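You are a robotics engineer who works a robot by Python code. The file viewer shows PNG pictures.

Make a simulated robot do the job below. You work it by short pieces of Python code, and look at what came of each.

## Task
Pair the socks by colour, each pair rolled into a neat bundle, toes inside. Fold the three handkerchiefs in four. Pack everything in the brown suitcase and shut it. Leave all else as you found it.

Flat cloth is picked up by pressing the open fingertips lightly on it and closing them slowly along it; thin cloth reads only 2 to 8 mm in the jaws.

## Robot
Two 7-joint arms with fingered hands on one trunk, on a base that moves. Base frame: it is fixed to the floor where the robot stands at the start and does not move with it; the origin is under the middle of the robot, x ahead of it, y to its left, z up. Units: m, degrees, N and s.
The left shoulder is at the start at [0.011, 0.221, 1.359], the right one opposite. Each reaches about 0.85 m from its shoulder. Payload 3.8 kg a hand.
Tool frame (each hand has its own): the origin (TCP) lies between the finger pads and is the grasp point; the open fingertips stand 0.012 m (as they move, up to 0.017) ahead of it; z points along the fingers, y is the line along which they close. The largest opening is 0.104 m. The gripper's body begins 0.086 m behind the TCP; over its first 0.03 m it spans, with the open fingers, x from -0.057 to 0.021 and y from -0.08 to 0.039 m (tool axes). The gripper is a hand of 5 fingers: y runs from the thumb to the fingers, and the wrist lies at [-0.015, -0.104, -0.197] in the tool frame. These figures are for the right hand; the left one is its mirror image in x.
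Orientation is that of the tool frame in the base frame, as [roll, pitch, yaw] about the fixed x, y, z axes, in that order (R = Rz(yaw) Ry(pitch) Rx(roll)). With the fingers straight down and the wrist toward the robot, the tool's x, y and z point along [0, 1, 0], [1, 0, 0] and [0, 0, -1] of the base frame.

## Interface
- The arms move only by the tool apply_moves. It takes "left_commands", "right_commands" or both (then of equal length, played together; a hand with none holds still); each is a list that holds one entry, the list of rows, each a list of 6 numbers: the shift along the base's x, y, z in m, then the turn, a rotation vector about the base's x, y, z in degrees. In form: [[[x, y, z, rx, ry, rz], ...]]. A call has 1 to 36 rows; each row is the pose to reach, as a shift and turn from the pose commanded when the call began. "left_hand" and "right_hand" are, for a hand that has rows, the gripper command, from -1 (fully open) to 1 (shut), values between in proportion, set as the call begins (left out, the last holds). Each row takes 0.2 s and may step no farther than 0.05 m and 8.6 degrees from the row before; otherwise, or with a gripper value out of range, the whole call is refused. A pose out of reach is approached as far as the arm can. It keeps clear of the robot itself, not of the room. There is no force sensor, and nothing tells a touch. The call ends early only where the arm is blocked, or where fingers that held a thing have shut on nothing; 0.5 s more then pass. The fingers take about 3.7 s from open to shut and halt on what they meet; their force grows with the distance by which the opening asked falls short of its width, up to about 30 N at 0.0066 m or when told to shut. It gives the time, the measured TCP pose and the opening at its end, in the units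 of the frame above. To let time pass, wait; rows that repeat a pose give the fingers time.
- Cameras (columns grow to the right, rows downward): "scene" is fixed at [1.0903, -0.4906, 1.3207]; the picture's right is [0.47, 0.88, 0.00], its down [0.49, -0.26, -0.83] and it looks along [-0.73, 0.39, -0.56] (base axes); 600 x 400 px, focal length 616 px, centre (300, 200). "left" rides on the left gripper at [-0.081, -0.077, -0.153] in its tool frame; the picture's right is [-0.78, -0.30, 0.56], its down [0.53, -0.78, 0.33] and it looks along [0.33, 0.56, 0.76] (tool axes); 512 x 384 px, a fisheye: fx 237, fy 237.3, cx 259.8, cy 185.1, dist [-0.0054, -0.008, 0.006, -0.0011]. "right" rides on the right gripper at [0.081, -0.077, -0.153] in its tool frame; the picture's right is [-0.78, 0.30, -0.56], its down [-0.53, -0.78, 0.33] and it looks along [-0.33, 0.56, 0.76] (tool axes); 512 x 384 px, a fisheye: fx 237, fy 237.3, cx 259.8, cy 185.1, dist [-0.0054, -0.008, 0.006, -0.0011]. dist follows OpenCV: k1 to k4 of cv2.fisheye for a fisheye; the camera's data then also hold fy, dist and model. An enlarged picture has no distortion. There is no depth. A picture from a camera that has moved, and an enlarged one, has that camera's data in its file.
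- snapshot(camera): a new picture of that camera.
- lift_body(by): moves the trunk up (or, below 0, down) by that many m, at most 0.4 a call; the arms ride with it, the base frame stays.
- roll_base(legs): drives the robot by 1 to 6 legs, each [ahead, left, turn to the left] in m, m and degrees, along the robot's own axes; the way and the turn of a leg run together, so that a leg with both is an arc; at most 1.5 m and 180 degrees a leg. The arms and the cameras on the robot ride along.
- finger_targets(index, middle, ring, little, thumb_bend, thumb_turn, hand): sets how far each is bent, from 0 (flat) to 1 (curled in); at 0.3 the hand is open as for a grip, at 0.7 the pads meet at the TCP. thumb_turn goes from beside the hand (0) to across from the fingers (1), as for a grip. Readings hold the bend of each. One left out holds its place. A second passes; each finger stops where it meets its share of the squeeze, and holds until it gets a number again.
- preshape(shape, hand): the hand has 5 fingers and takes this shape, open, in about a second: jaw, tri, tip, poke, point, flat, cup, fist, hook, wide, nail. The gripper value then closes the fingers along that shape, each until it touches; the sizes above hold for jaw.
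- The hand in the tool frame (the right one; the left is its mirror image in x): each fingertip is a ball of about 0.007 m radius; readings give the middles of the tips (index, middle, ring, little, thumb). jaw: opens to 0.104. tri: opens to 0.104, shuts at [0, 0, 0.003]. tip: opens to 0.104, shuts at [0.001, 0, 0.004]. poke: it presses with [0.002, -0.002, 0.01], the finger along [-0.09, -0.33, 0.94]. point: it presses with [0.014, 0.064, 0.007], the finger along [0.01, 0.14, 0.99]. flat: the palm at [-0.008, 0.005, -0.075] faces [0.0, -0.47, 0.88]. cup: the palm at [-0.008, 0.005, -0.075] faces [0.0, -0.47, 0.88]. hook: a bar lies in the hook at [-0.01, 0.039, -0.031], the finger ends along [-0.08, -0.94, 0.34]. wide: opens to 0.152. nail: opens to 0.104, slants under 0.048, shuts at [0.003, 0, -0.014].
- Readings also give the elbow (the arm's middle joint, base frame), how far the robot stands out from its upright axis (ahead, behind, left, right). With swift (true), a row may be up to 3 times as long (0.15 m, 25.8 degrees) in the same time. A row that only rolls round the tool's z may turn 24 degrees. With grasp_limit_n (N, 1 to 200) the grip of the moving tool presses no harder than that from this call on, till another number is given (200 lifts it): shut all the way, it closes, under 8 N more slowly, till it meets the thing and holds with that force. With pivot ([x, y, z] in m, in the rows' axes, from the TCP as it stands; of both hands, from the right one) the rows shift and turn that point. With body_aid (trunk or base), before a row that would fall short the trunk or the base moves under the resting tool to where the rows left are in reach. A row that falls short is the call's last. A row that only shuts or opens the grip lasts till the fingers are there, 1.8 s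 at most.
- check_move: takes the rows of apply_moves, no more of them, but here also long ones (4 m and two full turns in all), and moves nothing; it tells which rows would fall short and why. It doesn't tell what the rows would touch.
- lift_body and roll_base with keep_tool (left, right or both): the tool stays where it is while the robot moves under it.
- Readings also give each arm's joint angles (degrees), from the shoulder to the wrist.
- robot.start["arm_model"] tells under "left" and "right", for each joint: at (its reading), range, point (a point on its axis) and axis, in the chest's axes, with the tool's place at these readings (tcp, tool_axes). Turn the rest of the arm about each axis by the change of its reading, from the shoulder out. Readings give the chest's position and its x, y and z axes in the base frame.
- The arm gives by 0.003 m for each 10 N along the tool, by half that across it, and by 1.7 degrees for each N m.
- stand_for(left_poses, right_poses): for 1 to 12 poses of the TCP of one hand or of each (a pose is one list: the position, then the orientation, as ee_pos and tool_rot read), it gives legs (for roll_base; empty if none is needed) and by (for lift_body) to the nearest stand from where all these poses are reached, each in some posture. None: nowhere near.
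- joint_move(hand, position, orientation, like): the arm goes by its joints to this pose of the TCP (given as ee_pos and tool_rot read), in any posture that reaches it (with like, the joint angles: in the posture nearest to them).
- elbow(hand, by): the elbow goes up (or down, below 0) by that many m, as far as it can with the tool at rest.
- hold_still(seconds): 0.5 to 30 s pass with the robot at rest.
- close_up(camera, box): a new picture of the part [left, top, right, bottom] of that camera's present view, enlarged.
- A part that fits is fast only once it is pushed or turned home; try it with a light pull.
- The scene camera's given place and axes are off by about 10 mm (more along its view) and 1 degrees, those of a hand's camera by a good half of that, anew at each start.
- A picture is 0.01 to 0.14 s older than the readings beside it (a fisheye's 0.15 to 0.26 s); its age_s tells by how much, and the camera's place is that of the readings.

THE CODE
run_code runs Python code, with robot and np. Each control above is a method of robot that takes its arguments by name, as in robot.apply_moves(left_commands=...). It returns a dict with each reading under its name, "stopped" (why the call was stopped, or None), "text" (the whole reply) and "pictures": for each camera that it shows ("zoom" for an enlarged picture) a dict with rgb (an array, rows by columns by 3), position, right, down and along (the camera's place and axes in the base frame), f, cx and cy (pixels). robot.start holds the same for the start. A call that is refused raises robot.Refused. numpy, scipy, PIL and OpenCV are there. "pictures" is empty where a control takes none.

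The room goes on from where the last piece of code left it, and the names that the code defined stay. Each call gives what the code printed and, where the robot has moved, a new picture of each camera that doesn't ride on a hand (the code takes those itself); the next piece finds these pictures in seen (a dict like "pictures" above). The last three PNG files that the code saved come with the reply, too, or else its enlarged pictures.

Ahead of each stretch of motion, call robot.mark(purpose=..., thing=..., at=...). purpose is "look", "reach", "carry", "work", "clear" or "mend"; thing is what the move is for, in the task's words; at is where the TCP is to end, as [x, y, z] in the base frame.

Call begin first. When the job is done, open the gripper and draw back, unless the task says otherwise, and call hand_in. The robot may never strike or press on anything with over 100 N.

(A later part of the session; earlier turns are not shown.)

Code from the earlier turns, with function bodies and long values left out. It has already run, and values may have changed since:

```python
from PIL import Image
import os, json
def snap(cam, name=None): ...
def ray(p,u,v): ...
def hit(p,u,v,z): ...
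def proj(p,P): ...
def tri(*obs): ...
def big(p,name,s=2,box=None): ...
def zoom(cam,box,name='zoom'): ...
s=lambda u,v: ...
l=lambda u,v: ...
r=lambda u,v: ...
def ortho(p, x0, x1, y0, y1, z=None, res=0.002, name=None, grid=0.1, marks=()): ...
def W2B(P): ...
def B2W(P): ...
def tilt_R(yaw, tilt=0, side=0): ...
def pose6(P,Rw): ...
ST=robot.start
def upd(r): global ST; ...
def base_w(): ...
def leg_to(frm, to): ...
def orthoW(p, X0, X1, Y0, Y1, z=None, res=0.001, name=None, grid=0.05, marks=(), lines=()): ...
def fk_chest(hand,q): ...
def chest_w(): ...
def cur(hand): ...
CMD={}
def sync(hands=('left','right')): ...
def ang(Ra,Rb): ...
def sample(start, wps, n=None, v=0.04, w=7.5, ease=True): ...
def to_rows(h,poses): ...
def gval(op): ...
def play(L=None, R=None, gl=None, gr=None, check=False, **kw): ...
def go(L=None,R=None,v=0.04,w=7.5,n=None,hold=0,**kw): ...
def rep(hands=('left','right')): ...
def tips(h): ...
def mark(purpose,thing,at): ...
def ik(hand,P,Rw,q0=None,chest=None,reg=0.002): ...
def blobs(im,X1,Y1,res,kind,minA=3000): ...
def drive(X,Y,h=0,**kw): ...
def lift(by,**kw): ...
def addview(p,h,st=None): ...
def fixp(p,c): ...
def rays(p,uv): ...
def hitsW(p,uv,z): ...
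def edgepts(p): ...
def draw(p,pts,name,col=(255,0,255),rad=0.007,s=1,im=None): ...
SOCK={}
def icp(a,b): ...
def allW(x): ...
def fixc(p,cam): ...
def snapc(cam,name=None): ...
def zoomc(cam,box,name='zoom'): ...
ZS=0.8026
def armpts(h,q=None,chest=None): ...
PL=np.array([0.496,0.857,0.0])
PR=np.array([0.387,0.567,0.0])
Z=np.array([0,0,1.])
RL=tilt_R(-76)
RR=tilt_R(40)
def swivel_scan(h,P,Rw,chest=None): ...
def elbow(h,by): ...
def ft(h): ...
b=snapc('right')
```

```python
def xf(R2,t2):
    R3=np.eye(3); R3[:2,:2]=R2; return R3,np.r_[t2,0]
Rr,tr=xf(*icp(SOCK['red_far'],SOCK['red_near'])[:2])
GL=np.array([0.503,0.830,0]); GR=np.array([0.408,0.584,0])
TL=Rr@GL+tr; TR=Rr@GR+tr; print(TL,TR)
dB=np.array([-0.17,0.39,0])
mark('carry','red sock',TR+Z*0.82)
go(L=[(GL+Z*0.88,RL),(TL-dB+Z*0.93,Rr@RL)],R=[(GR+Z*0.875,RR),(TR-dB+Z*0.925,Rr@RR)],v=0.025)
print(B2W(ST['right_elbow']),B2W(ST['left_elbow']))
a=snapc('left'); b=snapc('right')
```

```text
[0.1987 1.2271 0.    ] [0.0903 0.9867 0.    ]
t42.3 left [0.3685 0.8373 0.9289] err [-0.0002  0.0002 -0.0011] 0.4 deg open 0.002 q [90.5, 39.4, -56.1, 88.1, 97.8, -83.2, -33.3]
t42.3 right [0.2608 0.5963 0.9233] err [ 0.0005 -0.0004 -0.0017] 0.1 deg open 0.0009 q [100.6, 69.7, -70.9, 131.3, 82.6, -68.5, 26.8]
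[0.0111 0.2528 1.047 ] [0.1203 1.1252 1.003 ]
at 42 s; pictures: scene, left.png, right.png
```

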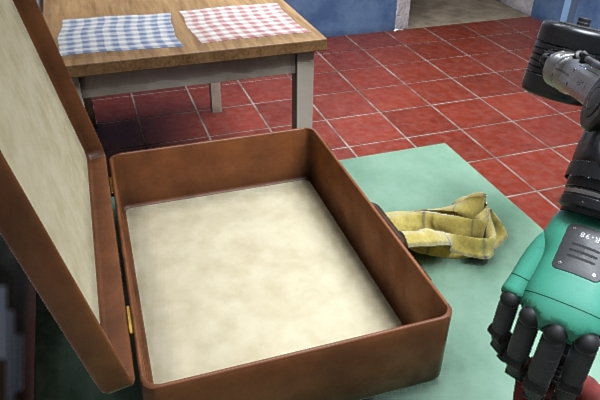

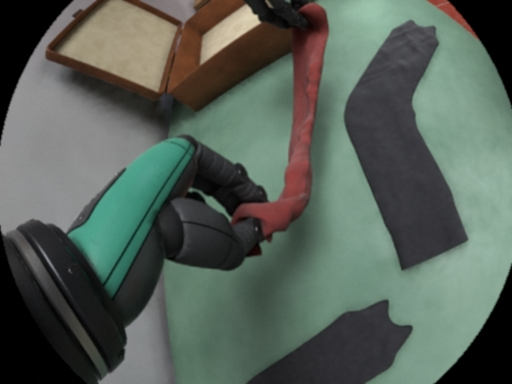

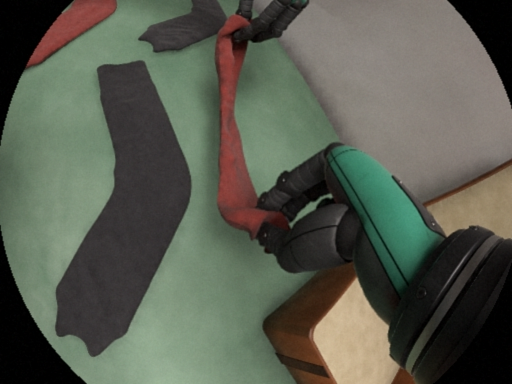

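```python
b0=base_w()
drive(b0[0]+dB[0],b0[1]+dB[1],0)
a=snapc('left'); b=snapc('right')
a2=zoomc('left',[190,0,400,280],'z1'); 
print(TL,TR)
```

```text
base [-0.3738  1.1207  0.2   ]
t45.8 left [0.1946 1.222  0.9287] err [0. 0. 0.] 0.0 deg open 0.002 q [90.4, 39.5, -56.0, 88.1, 97.9, -83.1, -33.4]
t45.8 right [0.0876 0.9812 0.9234] err [0. 0. 0.] 0.0 deg open 0.0009 q [100.6, 69.6, -70.9, 131.2, 82.6, -68.5, 26.7]
[0.1987 1.2271 0.    ] [0.0903 0.9867 0.    ]
at 46 s; pictures: scene, left.png, right.png, z1.png
```

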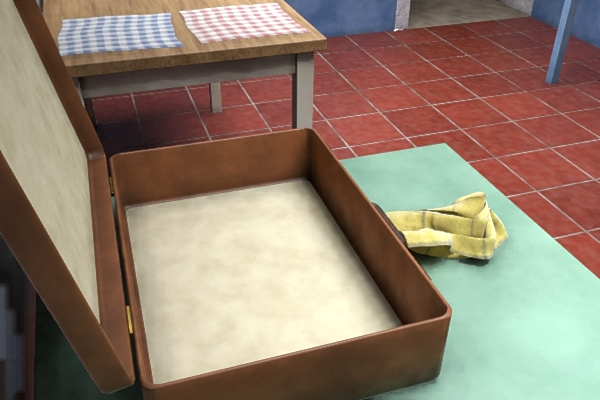

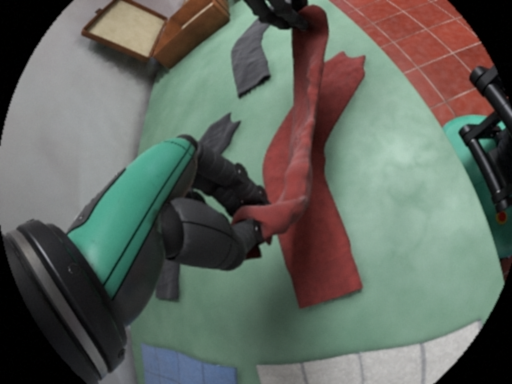

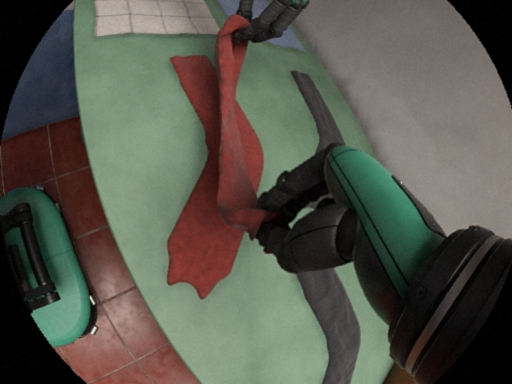

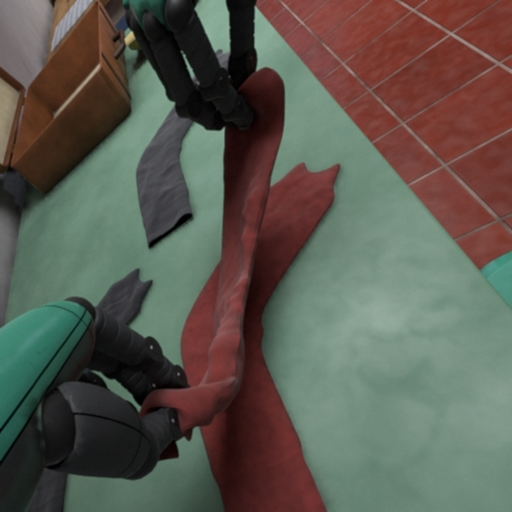

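```python
orthoW(a,-0.05,0.6,0.85,1.45,z=ZS,name='a',res=0.0008,lines=[SOCK['red_near'],SOCK['dark_far']])
orthoW(b,-0.05,0.6,0.85,1.45,z=ZS,name='b',res=0.0008,lines=[SOCK['red_near'],SOCK['dark_far']])
ch=(TL-TR)/np.linalg.norm(TL-TR); nn=np.array([ch[1],-ch[0],0])
for p,h in ((a,'left'),(b,'right')):
    d=B2W(p['position'])-cur(h)[0]; print(d@nn,d[2])
print(((np.c_[SOCK['red_near'],np.zeros(len(SOCK['red_near']))]-TR)@nn).max())
```

```text
-0.1083167056857488 0.14785194012092095
-0.10978066233190845 0.15693034847488718
0.10631690070340172
at 46 s; pictures: a.png, b.png
```

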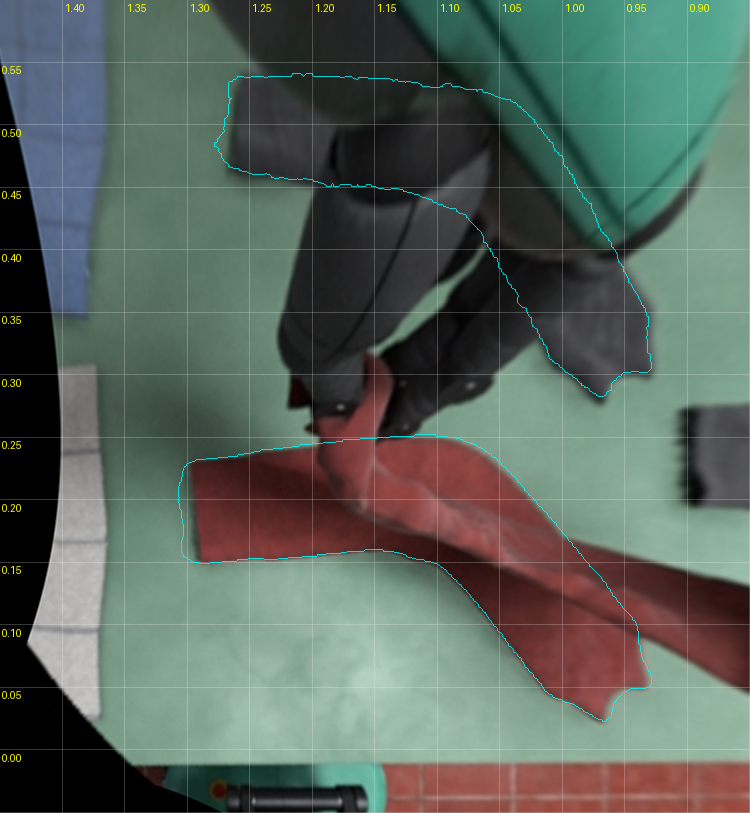

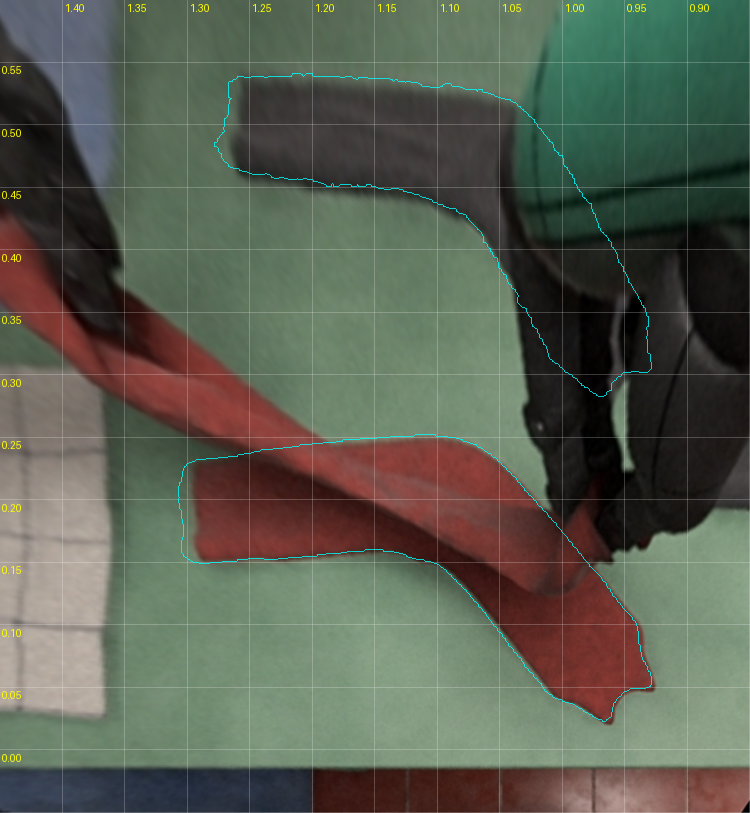

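```python
RL2=Rr@RL; RR2=Rr@RR
def lay(TL,TR,RL2,RR2,nn,prof):
    return [(TL+nn*n_+Z*(z_+0.005),RL2) for n_,z_ in prof],[(TR+nn*n_+Z*z_,RR2) for n_,z_ in prof]
Lw,Rw_=lay(TL+[0,-0.003,0],TR,RL2,RR2,nn,[(0.112,0.925),(0.105,0.895),(0.05,0.86)])
mark('carry','red sock',TR+Z*0.82)
go(L=Lw,R=Rw_,v=0.02)
a=snapc('left'); b=snapc('right')
orthoW(b,-0.05,0.4,0.85,1.45,z=ZS,name='c',res=0.0008,lines=[SOCK['red_near']]);
```

```text
t48.7 left [0.2436 1.2034 0.8653] err [-0.0007 -0.0002  0.0003] 0.3 deg open 0.002 q [87.3, 31.2, -58.7, 74.3, 93.5, -78.3, -42.3]
t48.7 right [0.1363 0.9656 0.8598] err [ 0.0004 -0.0006 -0.0002] 0.2 deg open 0.0009 q [93.1, 67.4, -75.3, 122.5, 75.9, -60.2, 20.3]
at 49 s; pictures: scene, left.png, right.png, c.png
```

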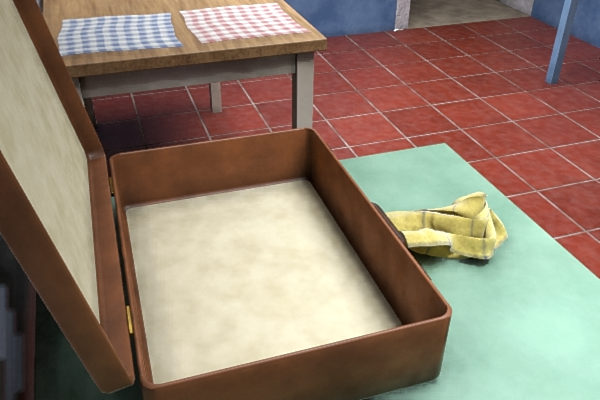

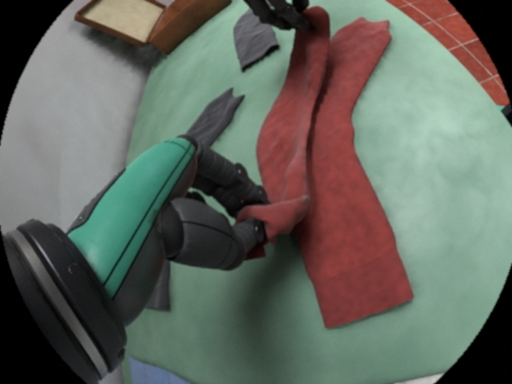

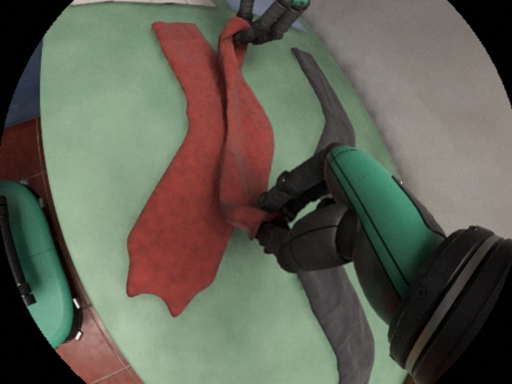

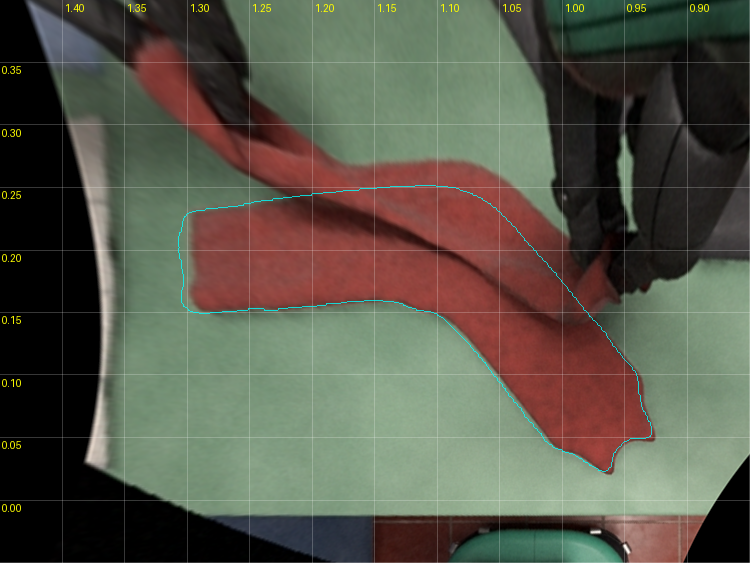

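```python
Lw,Rw_=lay(TL+[0,-0.005,0],TR,RL2,RR2,nn,[(0.005,0.842),(-0.006,0.824)])
go(L=Lw,R=Rw_,v=0.015)
a=snapc('left'); b=snapc('right')
orthoW(a,-0.05,0.4,0.85,1.45,z=0.808,name='a',res=0.0008,lines=[SOCK['red_near']]);
orthoW(b,-0.05,0.4,0.85,1.45,z=0.808,name='c',res=0.0008,lines=[SOCK['red_near']]);
```

```text
t50.5 left [0.1932 1.2243 0.8286] err [ 0.     -0.0003 -0.0004] 0.3 deg open 0.002 q [79.8, 42.1, -58.8, 90.5, 93.8, -73.5, -38.8]
t50.5 right [0.085  0.9886 0.8237] err [ 0.0002 -0.0005 -0.0003] 0.2 deg open 0.0009 q [88.2, 70.0, -77.6, 133.3, 65.4, -58.4, 30.8]
at 51 s; pictures: scene, right.png, a.png, c.png
```

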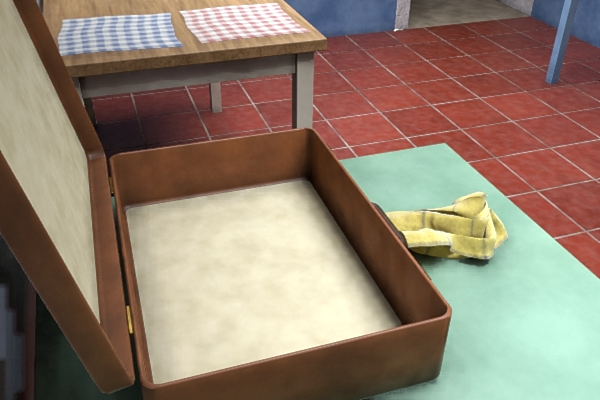

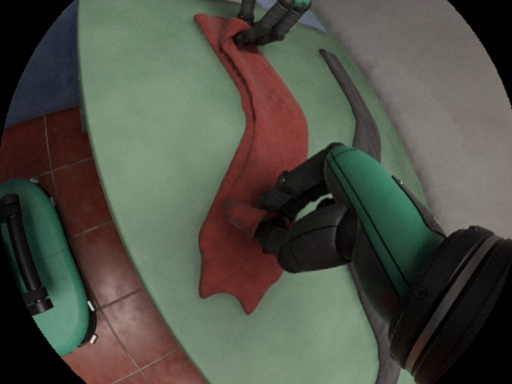

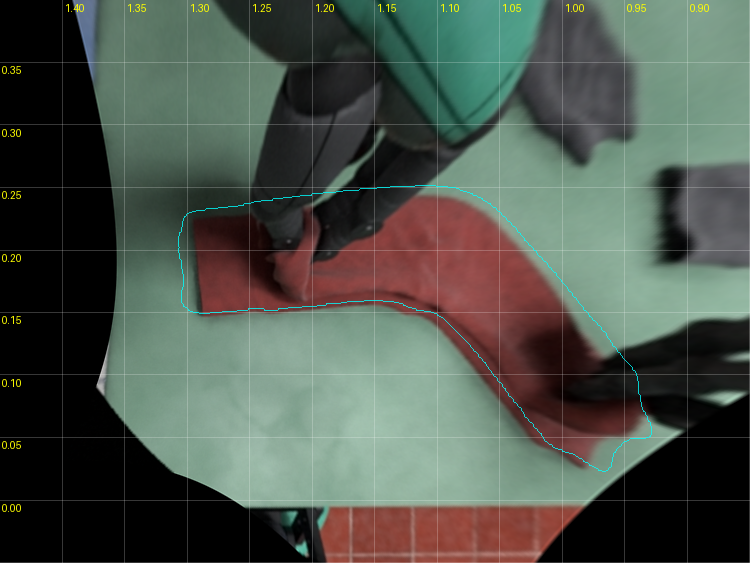

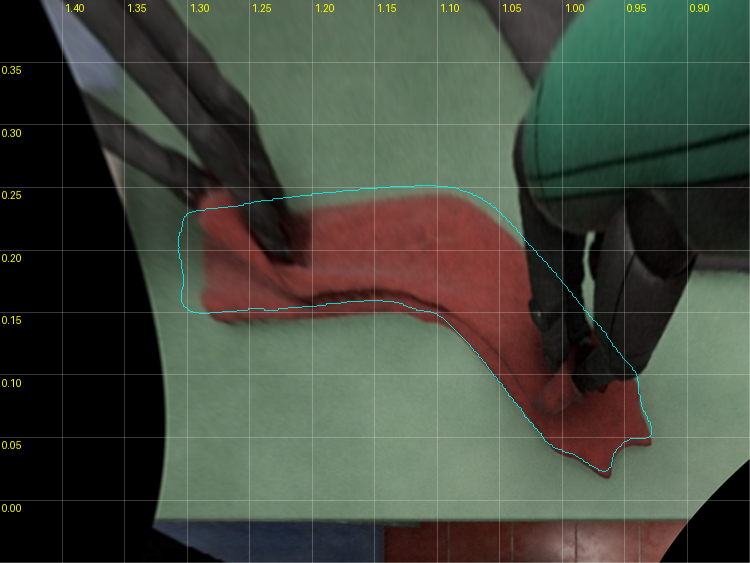

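```python
def ydir(R_): return R_[:,1]
pl=CMD['left'][0].copy(); pr=CMD['right'][0].copy(); pl[2]=0.822; pr[2]=0.816
mark('clear','red sock',pr)
n=13
Ls=[(pl-ydir(RL2)*0.033*min(1,(i+1)/12),RL2) for i in range(n)]
Rs=[(pr-ydir(RR2)*0.030*min(1,(i+1)/12),RR2) for i in range(n)]
play(Ls,Rs,gl=gval(0.07),gr=gval(0.07))
a=zoomc('left',[150,60,400,330],'a'); b=zoomc('right',[130,60,370,330],'b')
```

```text
t53.3 left [0.1865 1.2568 0.8214] err [-0.0005 -0.0002 -0.0006] 0.3 deg open 0.0708 q [77.2, 46.7, -57.0, 92.1, 95.7, -73.9, -42.1]
t53.3 right [0.0612 0.9712 0.8163] err [ 0.0004 -0.      0.0003] 0.2 deg open 0.0681 q [86.0, 76.6, -77.7, 138.2, 65.0, -55.8, 29.9]
at 53 s; pictures: scene, a.png, b.png
```

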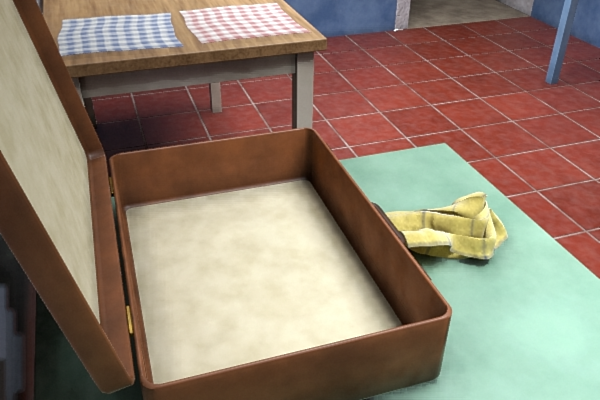

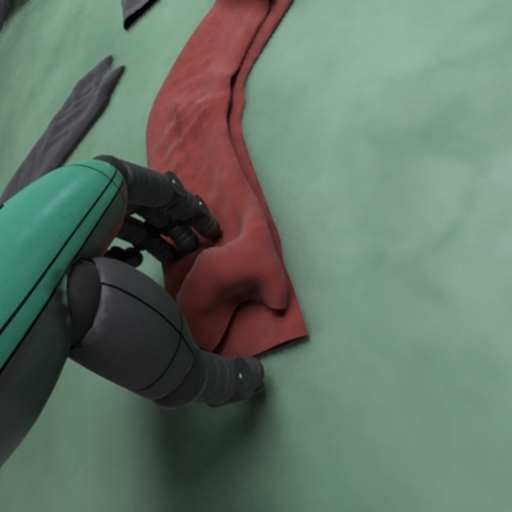

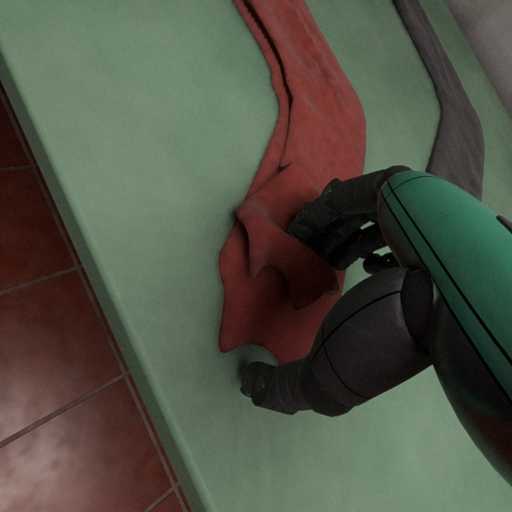

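```python
def around(cam,P,half,name,gam=0.7):
    p=snapc(cam,'tmp'); u,v=proj(p,W2B(P)); 
    u=float(np.clip(u,half*0+1,510)); v=float(np.clip(v,1,382))
    box=[max(0,u-half),max(0,v-half),min(512,u+half),min(384,v+half)]
    z=zoomc(cam,[int(x) for x in box],name)
    Image.fromarray((255*(z['rgb']/255.)**gam).astype(np.uint8)).resize((768,768),Image.BICUBIC).save(name+'.png'); 
    if os.path.exists('tmp.png'): os.remove('tmp.png')
    return z
za=around('left',[0.19,1.25,0.815],55,'a'); zb=around('right',[0.19,1.25,0.815],45,'b'); zc=around('right',[0.07,0.98,0.815],60,'c')
```

```text
at 54 s; pictures: a.png, b.png, c.png
```

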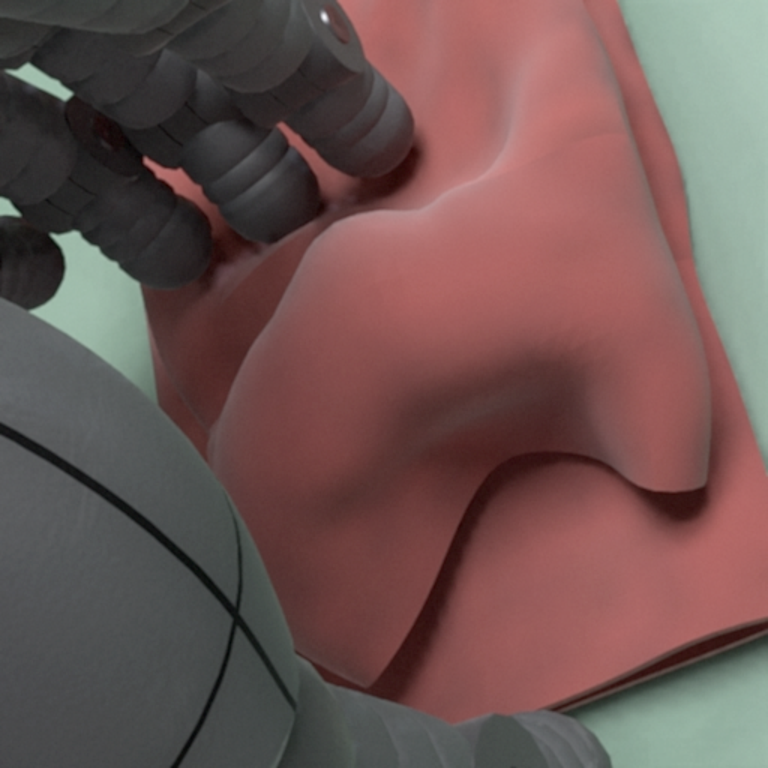

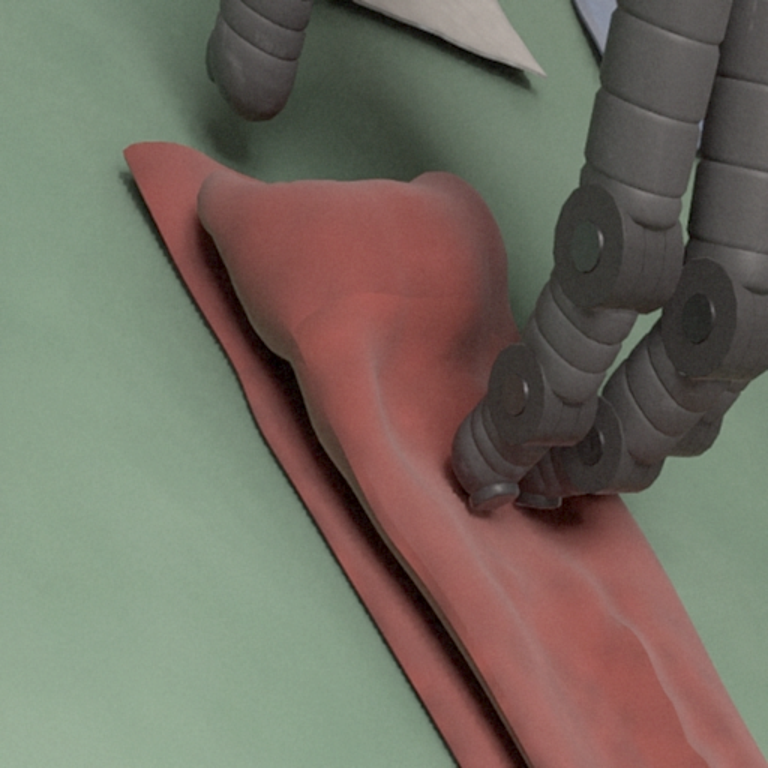

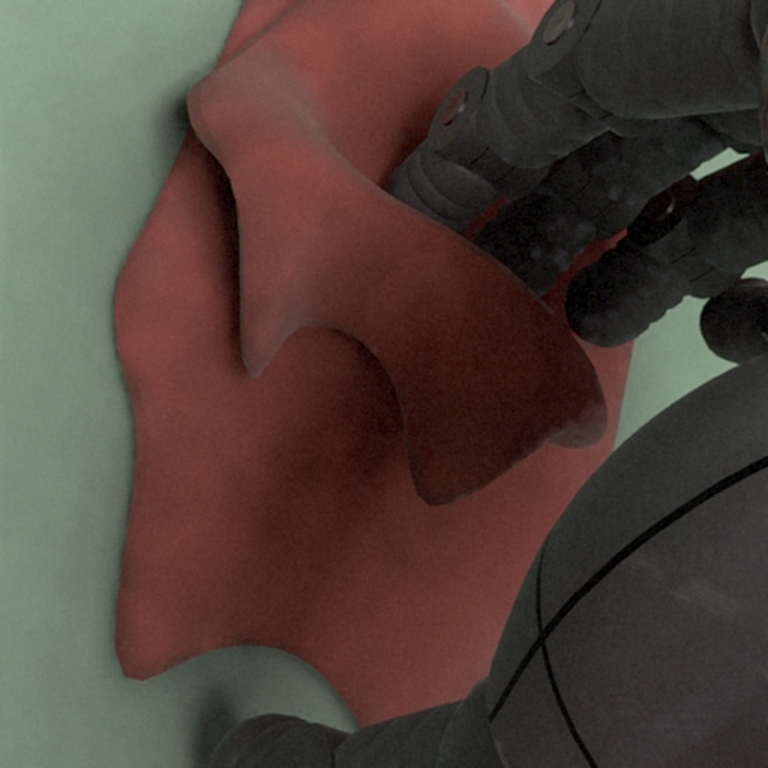

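```python
def yawof(R_): return np.degrees(np.arctan2(-R_[0,0],R_[1,0]))
def at_tip(F,R_,off): return (np.array(F,float)-R_@np.array(off),R_)
FO=np.array([0,0.042,0.004])
def stroke(h,dist,dz,tilt,n=6):
    P,R_=CMD[h]; yw=yawof(R_); F=P+R_@FO; d=-ydir(R_); d[2]=0; d/=np.linalg.norm(d)
    return [at_tip(F+d*dist*t+Z*dz*min(1,t*3),tilt_R(yw,tilt*t),FO) for t in np.linspace(0,1,n+1)[1:]]
print(yawof(RL2),yawof(RR2))
Ls=stroke('left',0.075,0.004,15); Rs=stroke('right',0.075,0.004,18)
Ls.append((Ls[-1][0]+Z*0.03,Ls[-1][1])); Rs.append((Rs[-1][0]+Z*0.03,Rs[-1][1]))
r_=play(Ls,Rs,check=True)
if 'fall short' not in r_['text']:
    mark('work','red sock',Rs[-1][0])
    play(Ls,Rs)
    za=around('left',[0.19,1.25,0.815],80,'a'); zc=around('right',[0.07,0.98,0.815],80,'c'); b=snapc('right')
```

```text
-79.1500635266502 36.8499364733498
every row is in reach
left fingertips at the last pose, as now bent (base frame): [[1.588, -0.169, 0.852], [1.589, -0.186, 0.852], [1.588, -0.202, 0.856], [1.585, -0.217, 0.869], [1.67, -0.172, 0.875]]
right fingertips at the last pose, as now bent (base frame): [[1.282, 0.024, 0.846], [1.267, 0.017, 0.846], [1.254, 0.008, 0.85], [1.242, -0.005, 0.862], [1.239, 0.093, 0.873]]
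t55.5 left [0.1731 1.3277 0.867 ] err [-0.0002 -0.0006  0.0003] 0.3 deg open 0.0708 q [87.1, 50.1, -59.8, 92.6, 93.0, -89.4, -39.3]
t55.5 right [0.0033 0.9277 0.8628] err [-0.0001 -0.0005  0.    ] 0.3 deg open 0.0681 q [93.9, 77.7, -70.8, 139.1, 86.8, -79.7, 24.7]
at 55 s; pictures: scene, a.png, c.png, right.png
```

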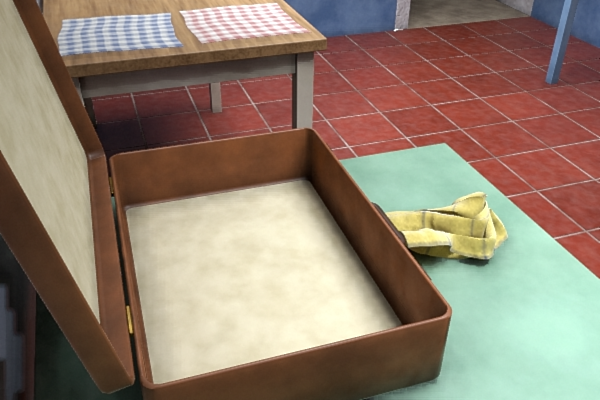

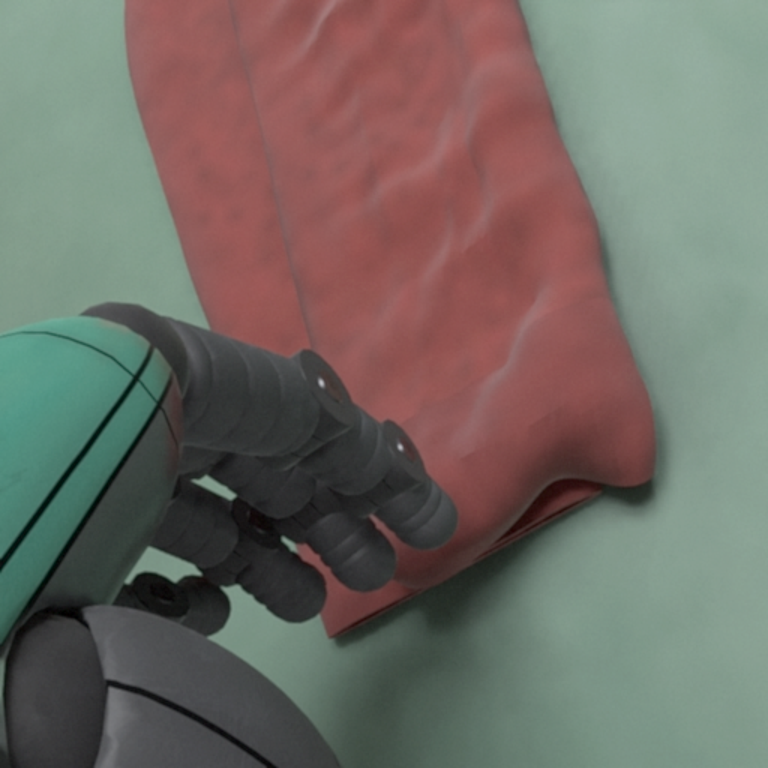

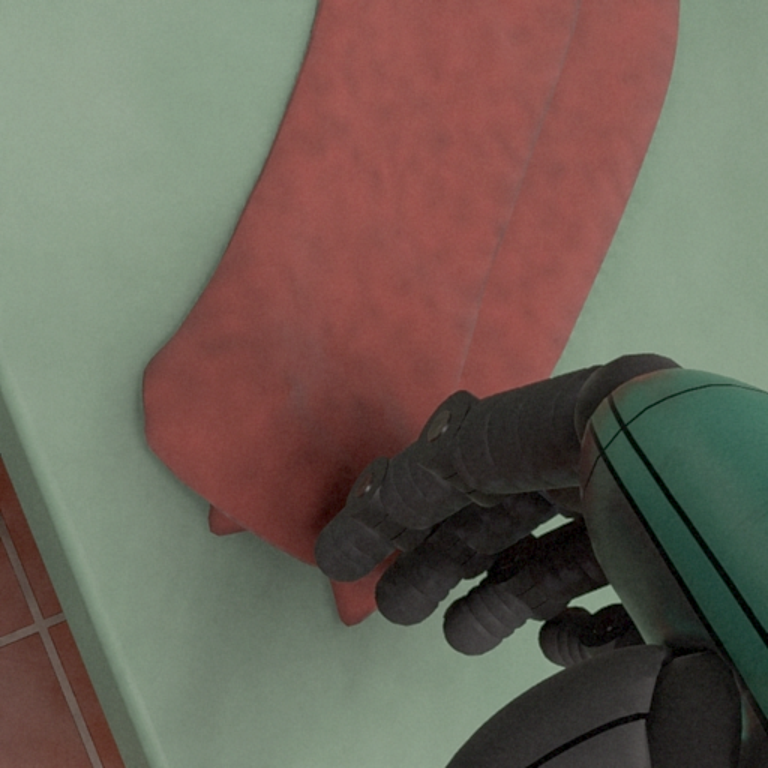

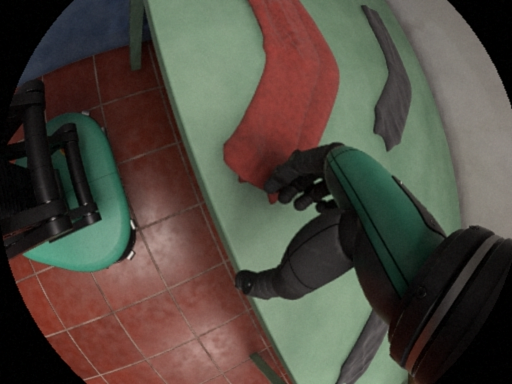

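```python
def gam(p,g=0.7):
    q=dict(p); q['rgb']=(255*(p['rgb']/255.)**g).astype(np.uint8); return q
a=zoomc('left',[150,0,420,300],'z1'); b=zoomc('right',[150,0,400,260],'z2')
orthoW(gam(a),-0.05,0.35,0.85,1.4,z=0.808,name='a',res=0.0006,lines=[SOCK['red_near']]);
orthoW(gam(b),-0.05,0.35,0.85,1.4,z=0.808,name='b',res=0.0006,lines=[SOCK['red_near']]);
Image.fromarray(np.hstack([gam(a)['rgb'],gam(b)['rgb']])).save('c.png')
```

```text
at 55 s; pictures: a.png, b.png, c.png
```

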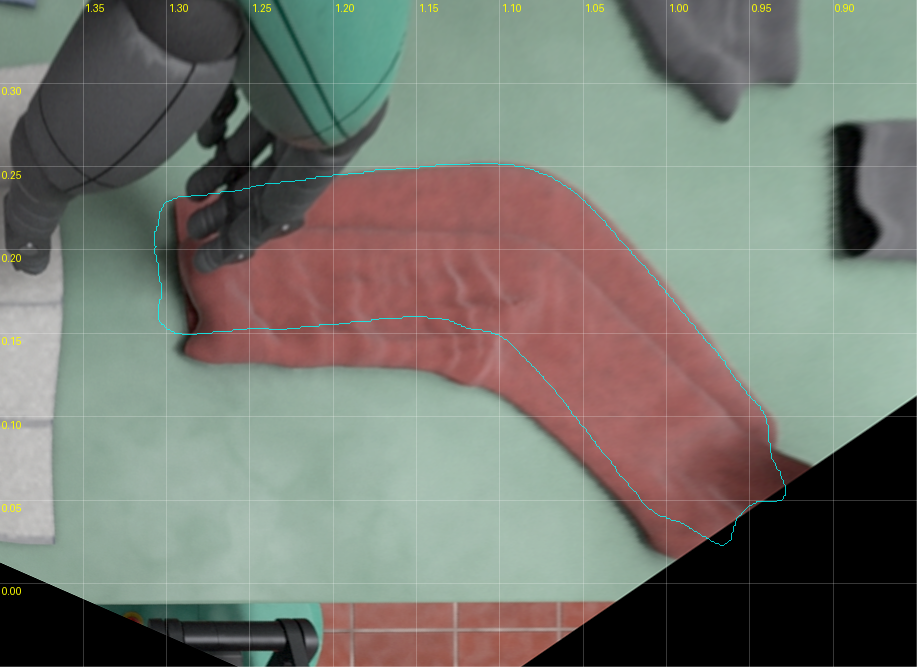

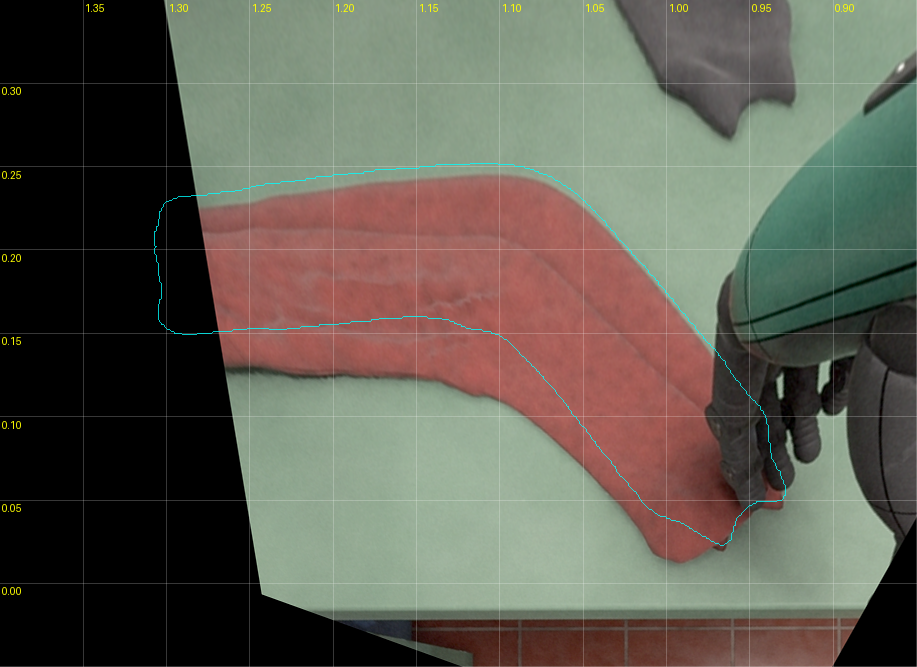

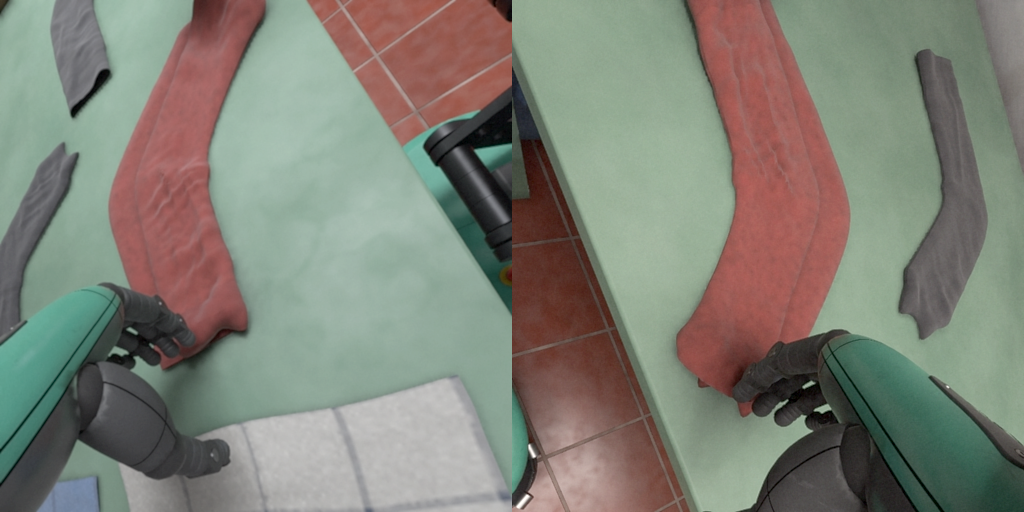

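```python
RL3=tilt_R(-85,-1); RR3=tilt_R(42,-1)
pl=np.array([0.180,1.195,0.8205]); pr=np.array([0.118,1.022,0.8145])
mark('mend','red sock',pr)
go(L=[(pl+Z*0.025,RL3),(pl,RL3)],R=[(pr+Z*0.03,RR3),(pr,RR3)],v=0.025,hold=1)
za=around('left',pl,80,'a'); zc=around('right',pr,80,'c'); zb=around('right',pl,40,'b')
```

```text
t57.8 left [0.1801 1.1945 0.8205] err [ 0.0001 -0.0005  0.    ] 0.3 deg open 0.0708 q [78.9, 38.6, -59.3, 90.4, 94.2, -74.3, -41.9]
t57.8 right [0.1189 1.022  0.8141] err [ 0.0009  0.     -0.0004] 0.2 deg open 0.0681 q [87.2, 60.4, -77.6, 124.3, 65.8, -57.3, 25.3]
at 58 s; pictures: scene, a.png, c.png, b.png
```

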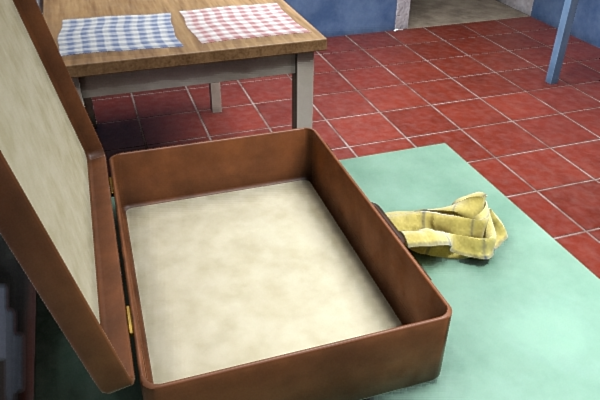

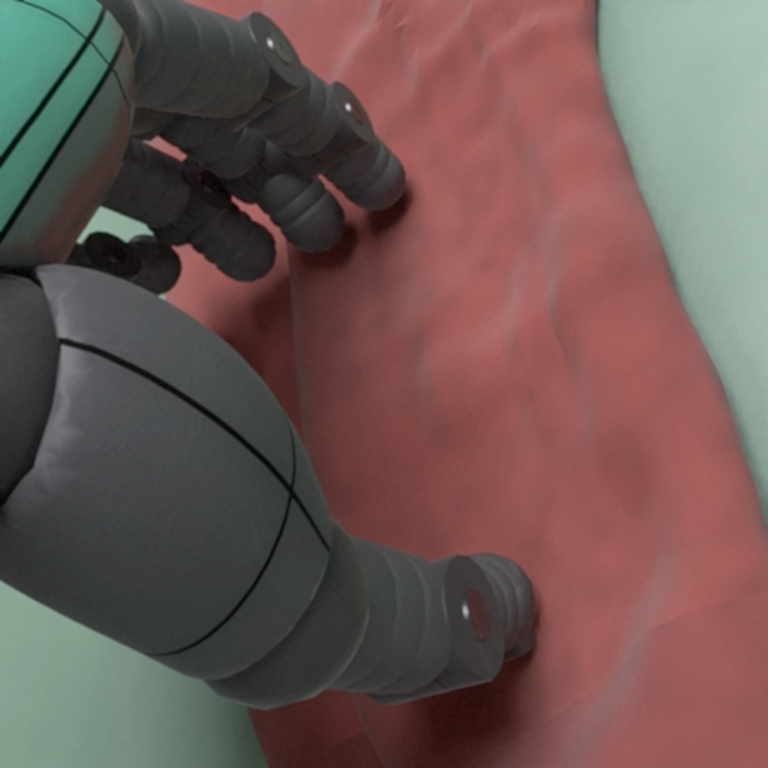

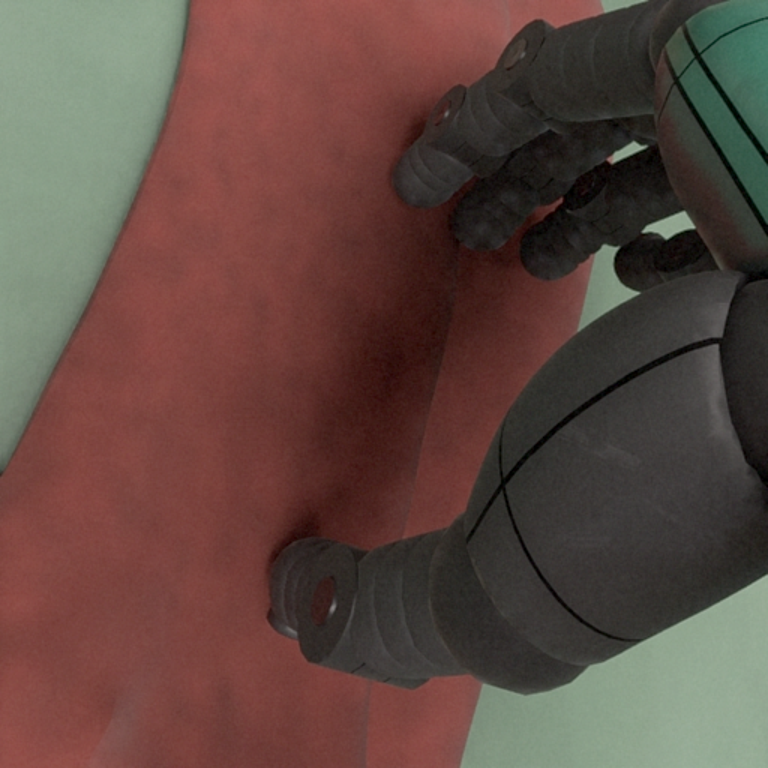

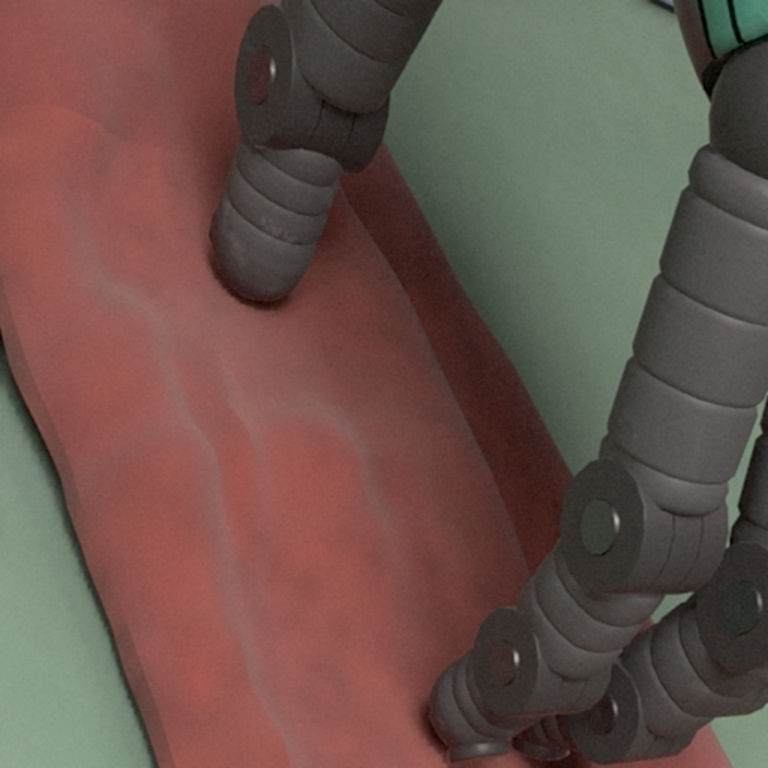

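```python
pl=pl-Z*0.0025; pr=pr-Z*0.002
RL3b=tilt_R(-85,0); RR3b=tilt_R(42,-0.5)
Ls=[(pl,RL3b)]+sample((pl,RL3b),[(pl+[0.031,-0.002,0],tilt_R(-77,0))],5,ease=False)
Rs=[(pr,RR3b)]+sample((pr,RR3b),[(pr+[0.033,-0.002,0],tilt_R(38,-0.5))],5,ease=False)
play(Ls,Rs)
a=zoomc('left',[150,0,420,300],'z1'); b=zoomc('right',[110,0,360,300],'z2')
orthoW(gam(a),-0.05,0.35,0.85,1.4,z=0.808,name='a',res=0.0006,lines=[SOCK['red_near']]);
orthoW(gam(b),-0.05,0.35,0.85,1.4,z=0.808,name='b',res=0.0006,lines=[SOCK['red_near']]);
Image.fromarray(np.hstack([gam(a)['rgb'],gam(b)['rgb']])).save('c.png')
```

```text
t59.5 left [0.211  1.1926 0.8182] err [ 0.     -0.0004  0.0002] 0.2 deg open 0.0711 q [80.5, 35.7, -59.9, 85.3, 90.1, -72.2, -36.5]
t59.5 right [0.1512 1.0195 0.8129] err [ 0.0002 -0.0005  0.0004] 0.2 deg open 0.0681 q [89.6, 56.8, -79.2, 118.0, 65.6, -57.7, 26.7]
at 59 s; pictures: scene, a.png, b.png, c.png
```

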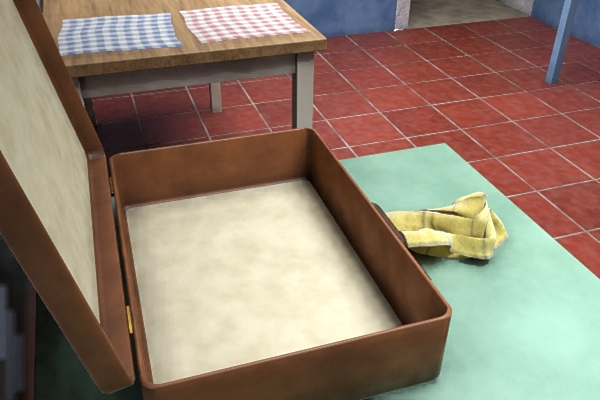

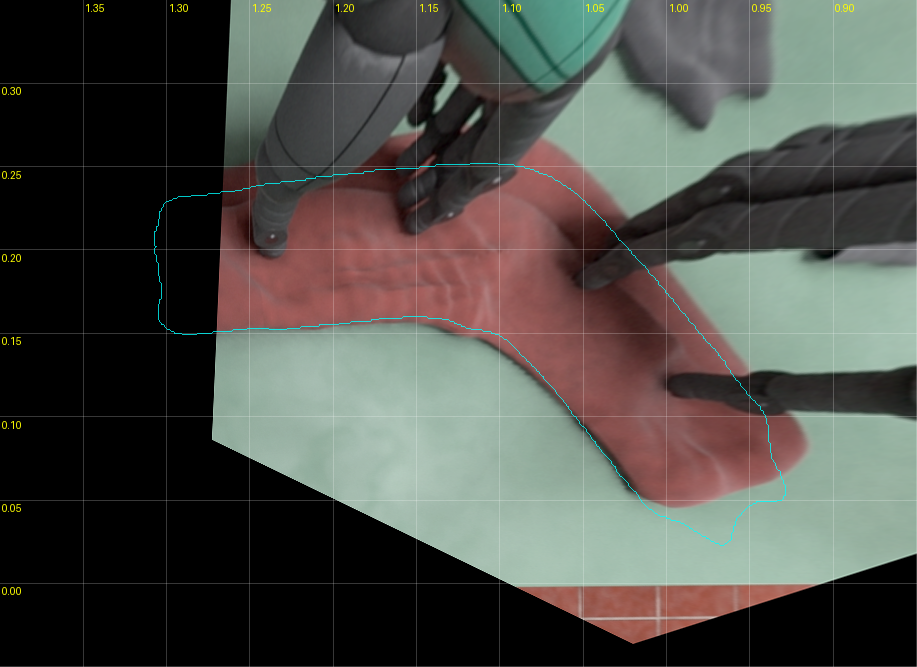

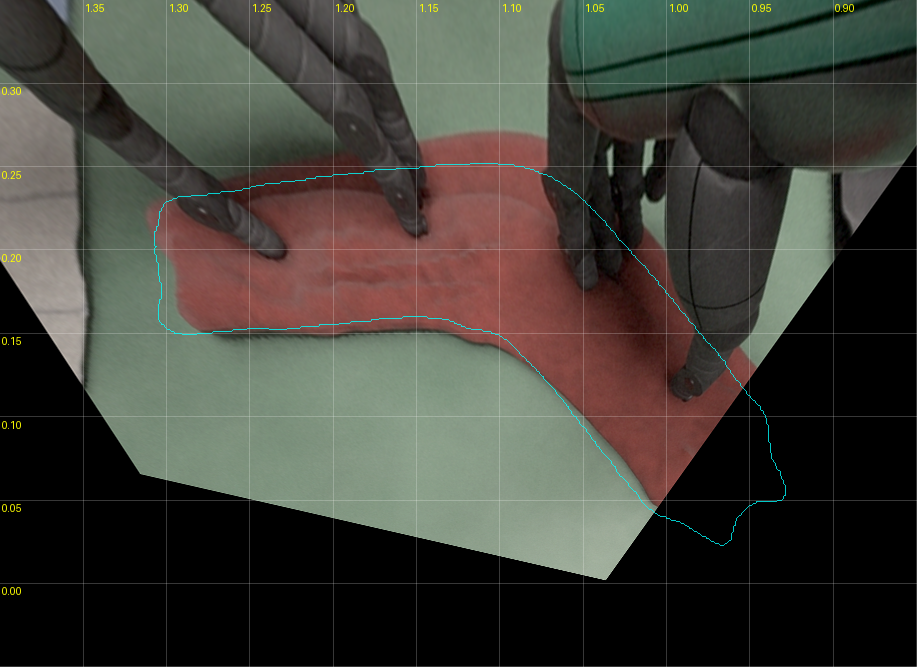

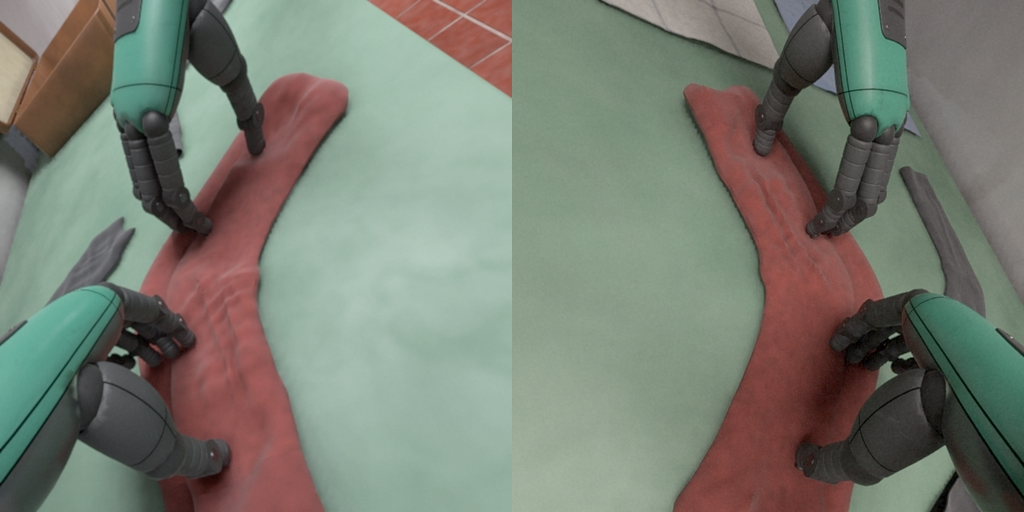

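```python
def tipoff(h): return np.array(ST[h+'_fingertips'])
def pose_by_tips(h,idx_xy,yaw,tilt,side,zb):
    R_=tilt_R(yaw,tilt,side); o=tipoff(h); P=np.r_[idx_xy,zb+0.007]-R_@o[0]; return P,R_
TB={'left':0.7995,'right':0.7935}
for h,xy,yaw,side in (('left',[0.136,1.152],-88,33),('right',[0.086,1.066],45,-33)):
    for tilt in (-3,):
        P,R_=pose_by_tips(h,xy,yaw,tilt,side,TB[h]); print(h,P,(P+tipoff(h)@R_.T).round(4).tolist(),ik(h,P,R_))
A_=pose_by_tips('left',[0.136,1.152],-88,-3,33,TB['left']); B_=pose_by_tips('right',[0.086,1.066],45,-3,-33,TB['right'])
Lw=[(CMD['left'][0]+Z*0.02,CMD['left'][1]),(A_[0]+Z*0.025,A_[1]),A_]; Rw_=[(CMD['right'][0]+Z*0.02,CMD['right'][1]),(B_[0]+Z*0.025,B_[1]),B_]
go(L=Lw,R=Rw_,v=0.025,check=True);
```

```text
left [0.1374 1.1943 0.8105] [[0.136, 1.152, 0.8065], [0.1502, 1.1541, 0.8153], [0.1616, 1.1522, 0.8272], [0.1672, 1.1534, 0.8465], [0.1373, 1.2372, 0.8056]] (array([ 65. ,  57.6, -59.4, 125.3,  63.4, -47.7, -35.6]), np.float64(0.0), np.float64(0.0))
right [0.0575 1.0342 0.8044] [[0.086, 1.066, 0.8005], [0.095, 1.0562, 0.8092], [0.1019, 1.0476, 0.8217], [0.1072, 1.0439, 0.8415], [0.0283, 1.0029, 0.7993]] (array([  3.1,  -8.5, -29.3, 143. , -22.4, -85.5, -42.3]), np.float64(0.0063), np.float64(1.3))
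right hand would fall short: row 6, 7, 8 (row 6: joint 4 at its end (1 is at the shoulder); short by 0.004 m and 1.0 degrees; the last pose is in reach with the trunk moved by 0.05 m; with body_aid the robot looks for a place from which the rows are in reach)
left fingertips at the last pose, as now bent (base frame): [[1.46, -0.109, 0.807], [1.458, -0.123, 0.816], [1.457, -0.135, 0.828], [1.457, -0.14, 0.847], [1.544, -0.124, 0.806]]
right fingertips at the last pose, as now bent (base frame): [[1.383, -0.046, 0.8], [1.371, -0.054, 0.809], [1.361, -0.061, 0.821], [1.357, -0.065, 0.841], [1.329, 0.02, 0.8]]
at 59 s; pictures: scene
```

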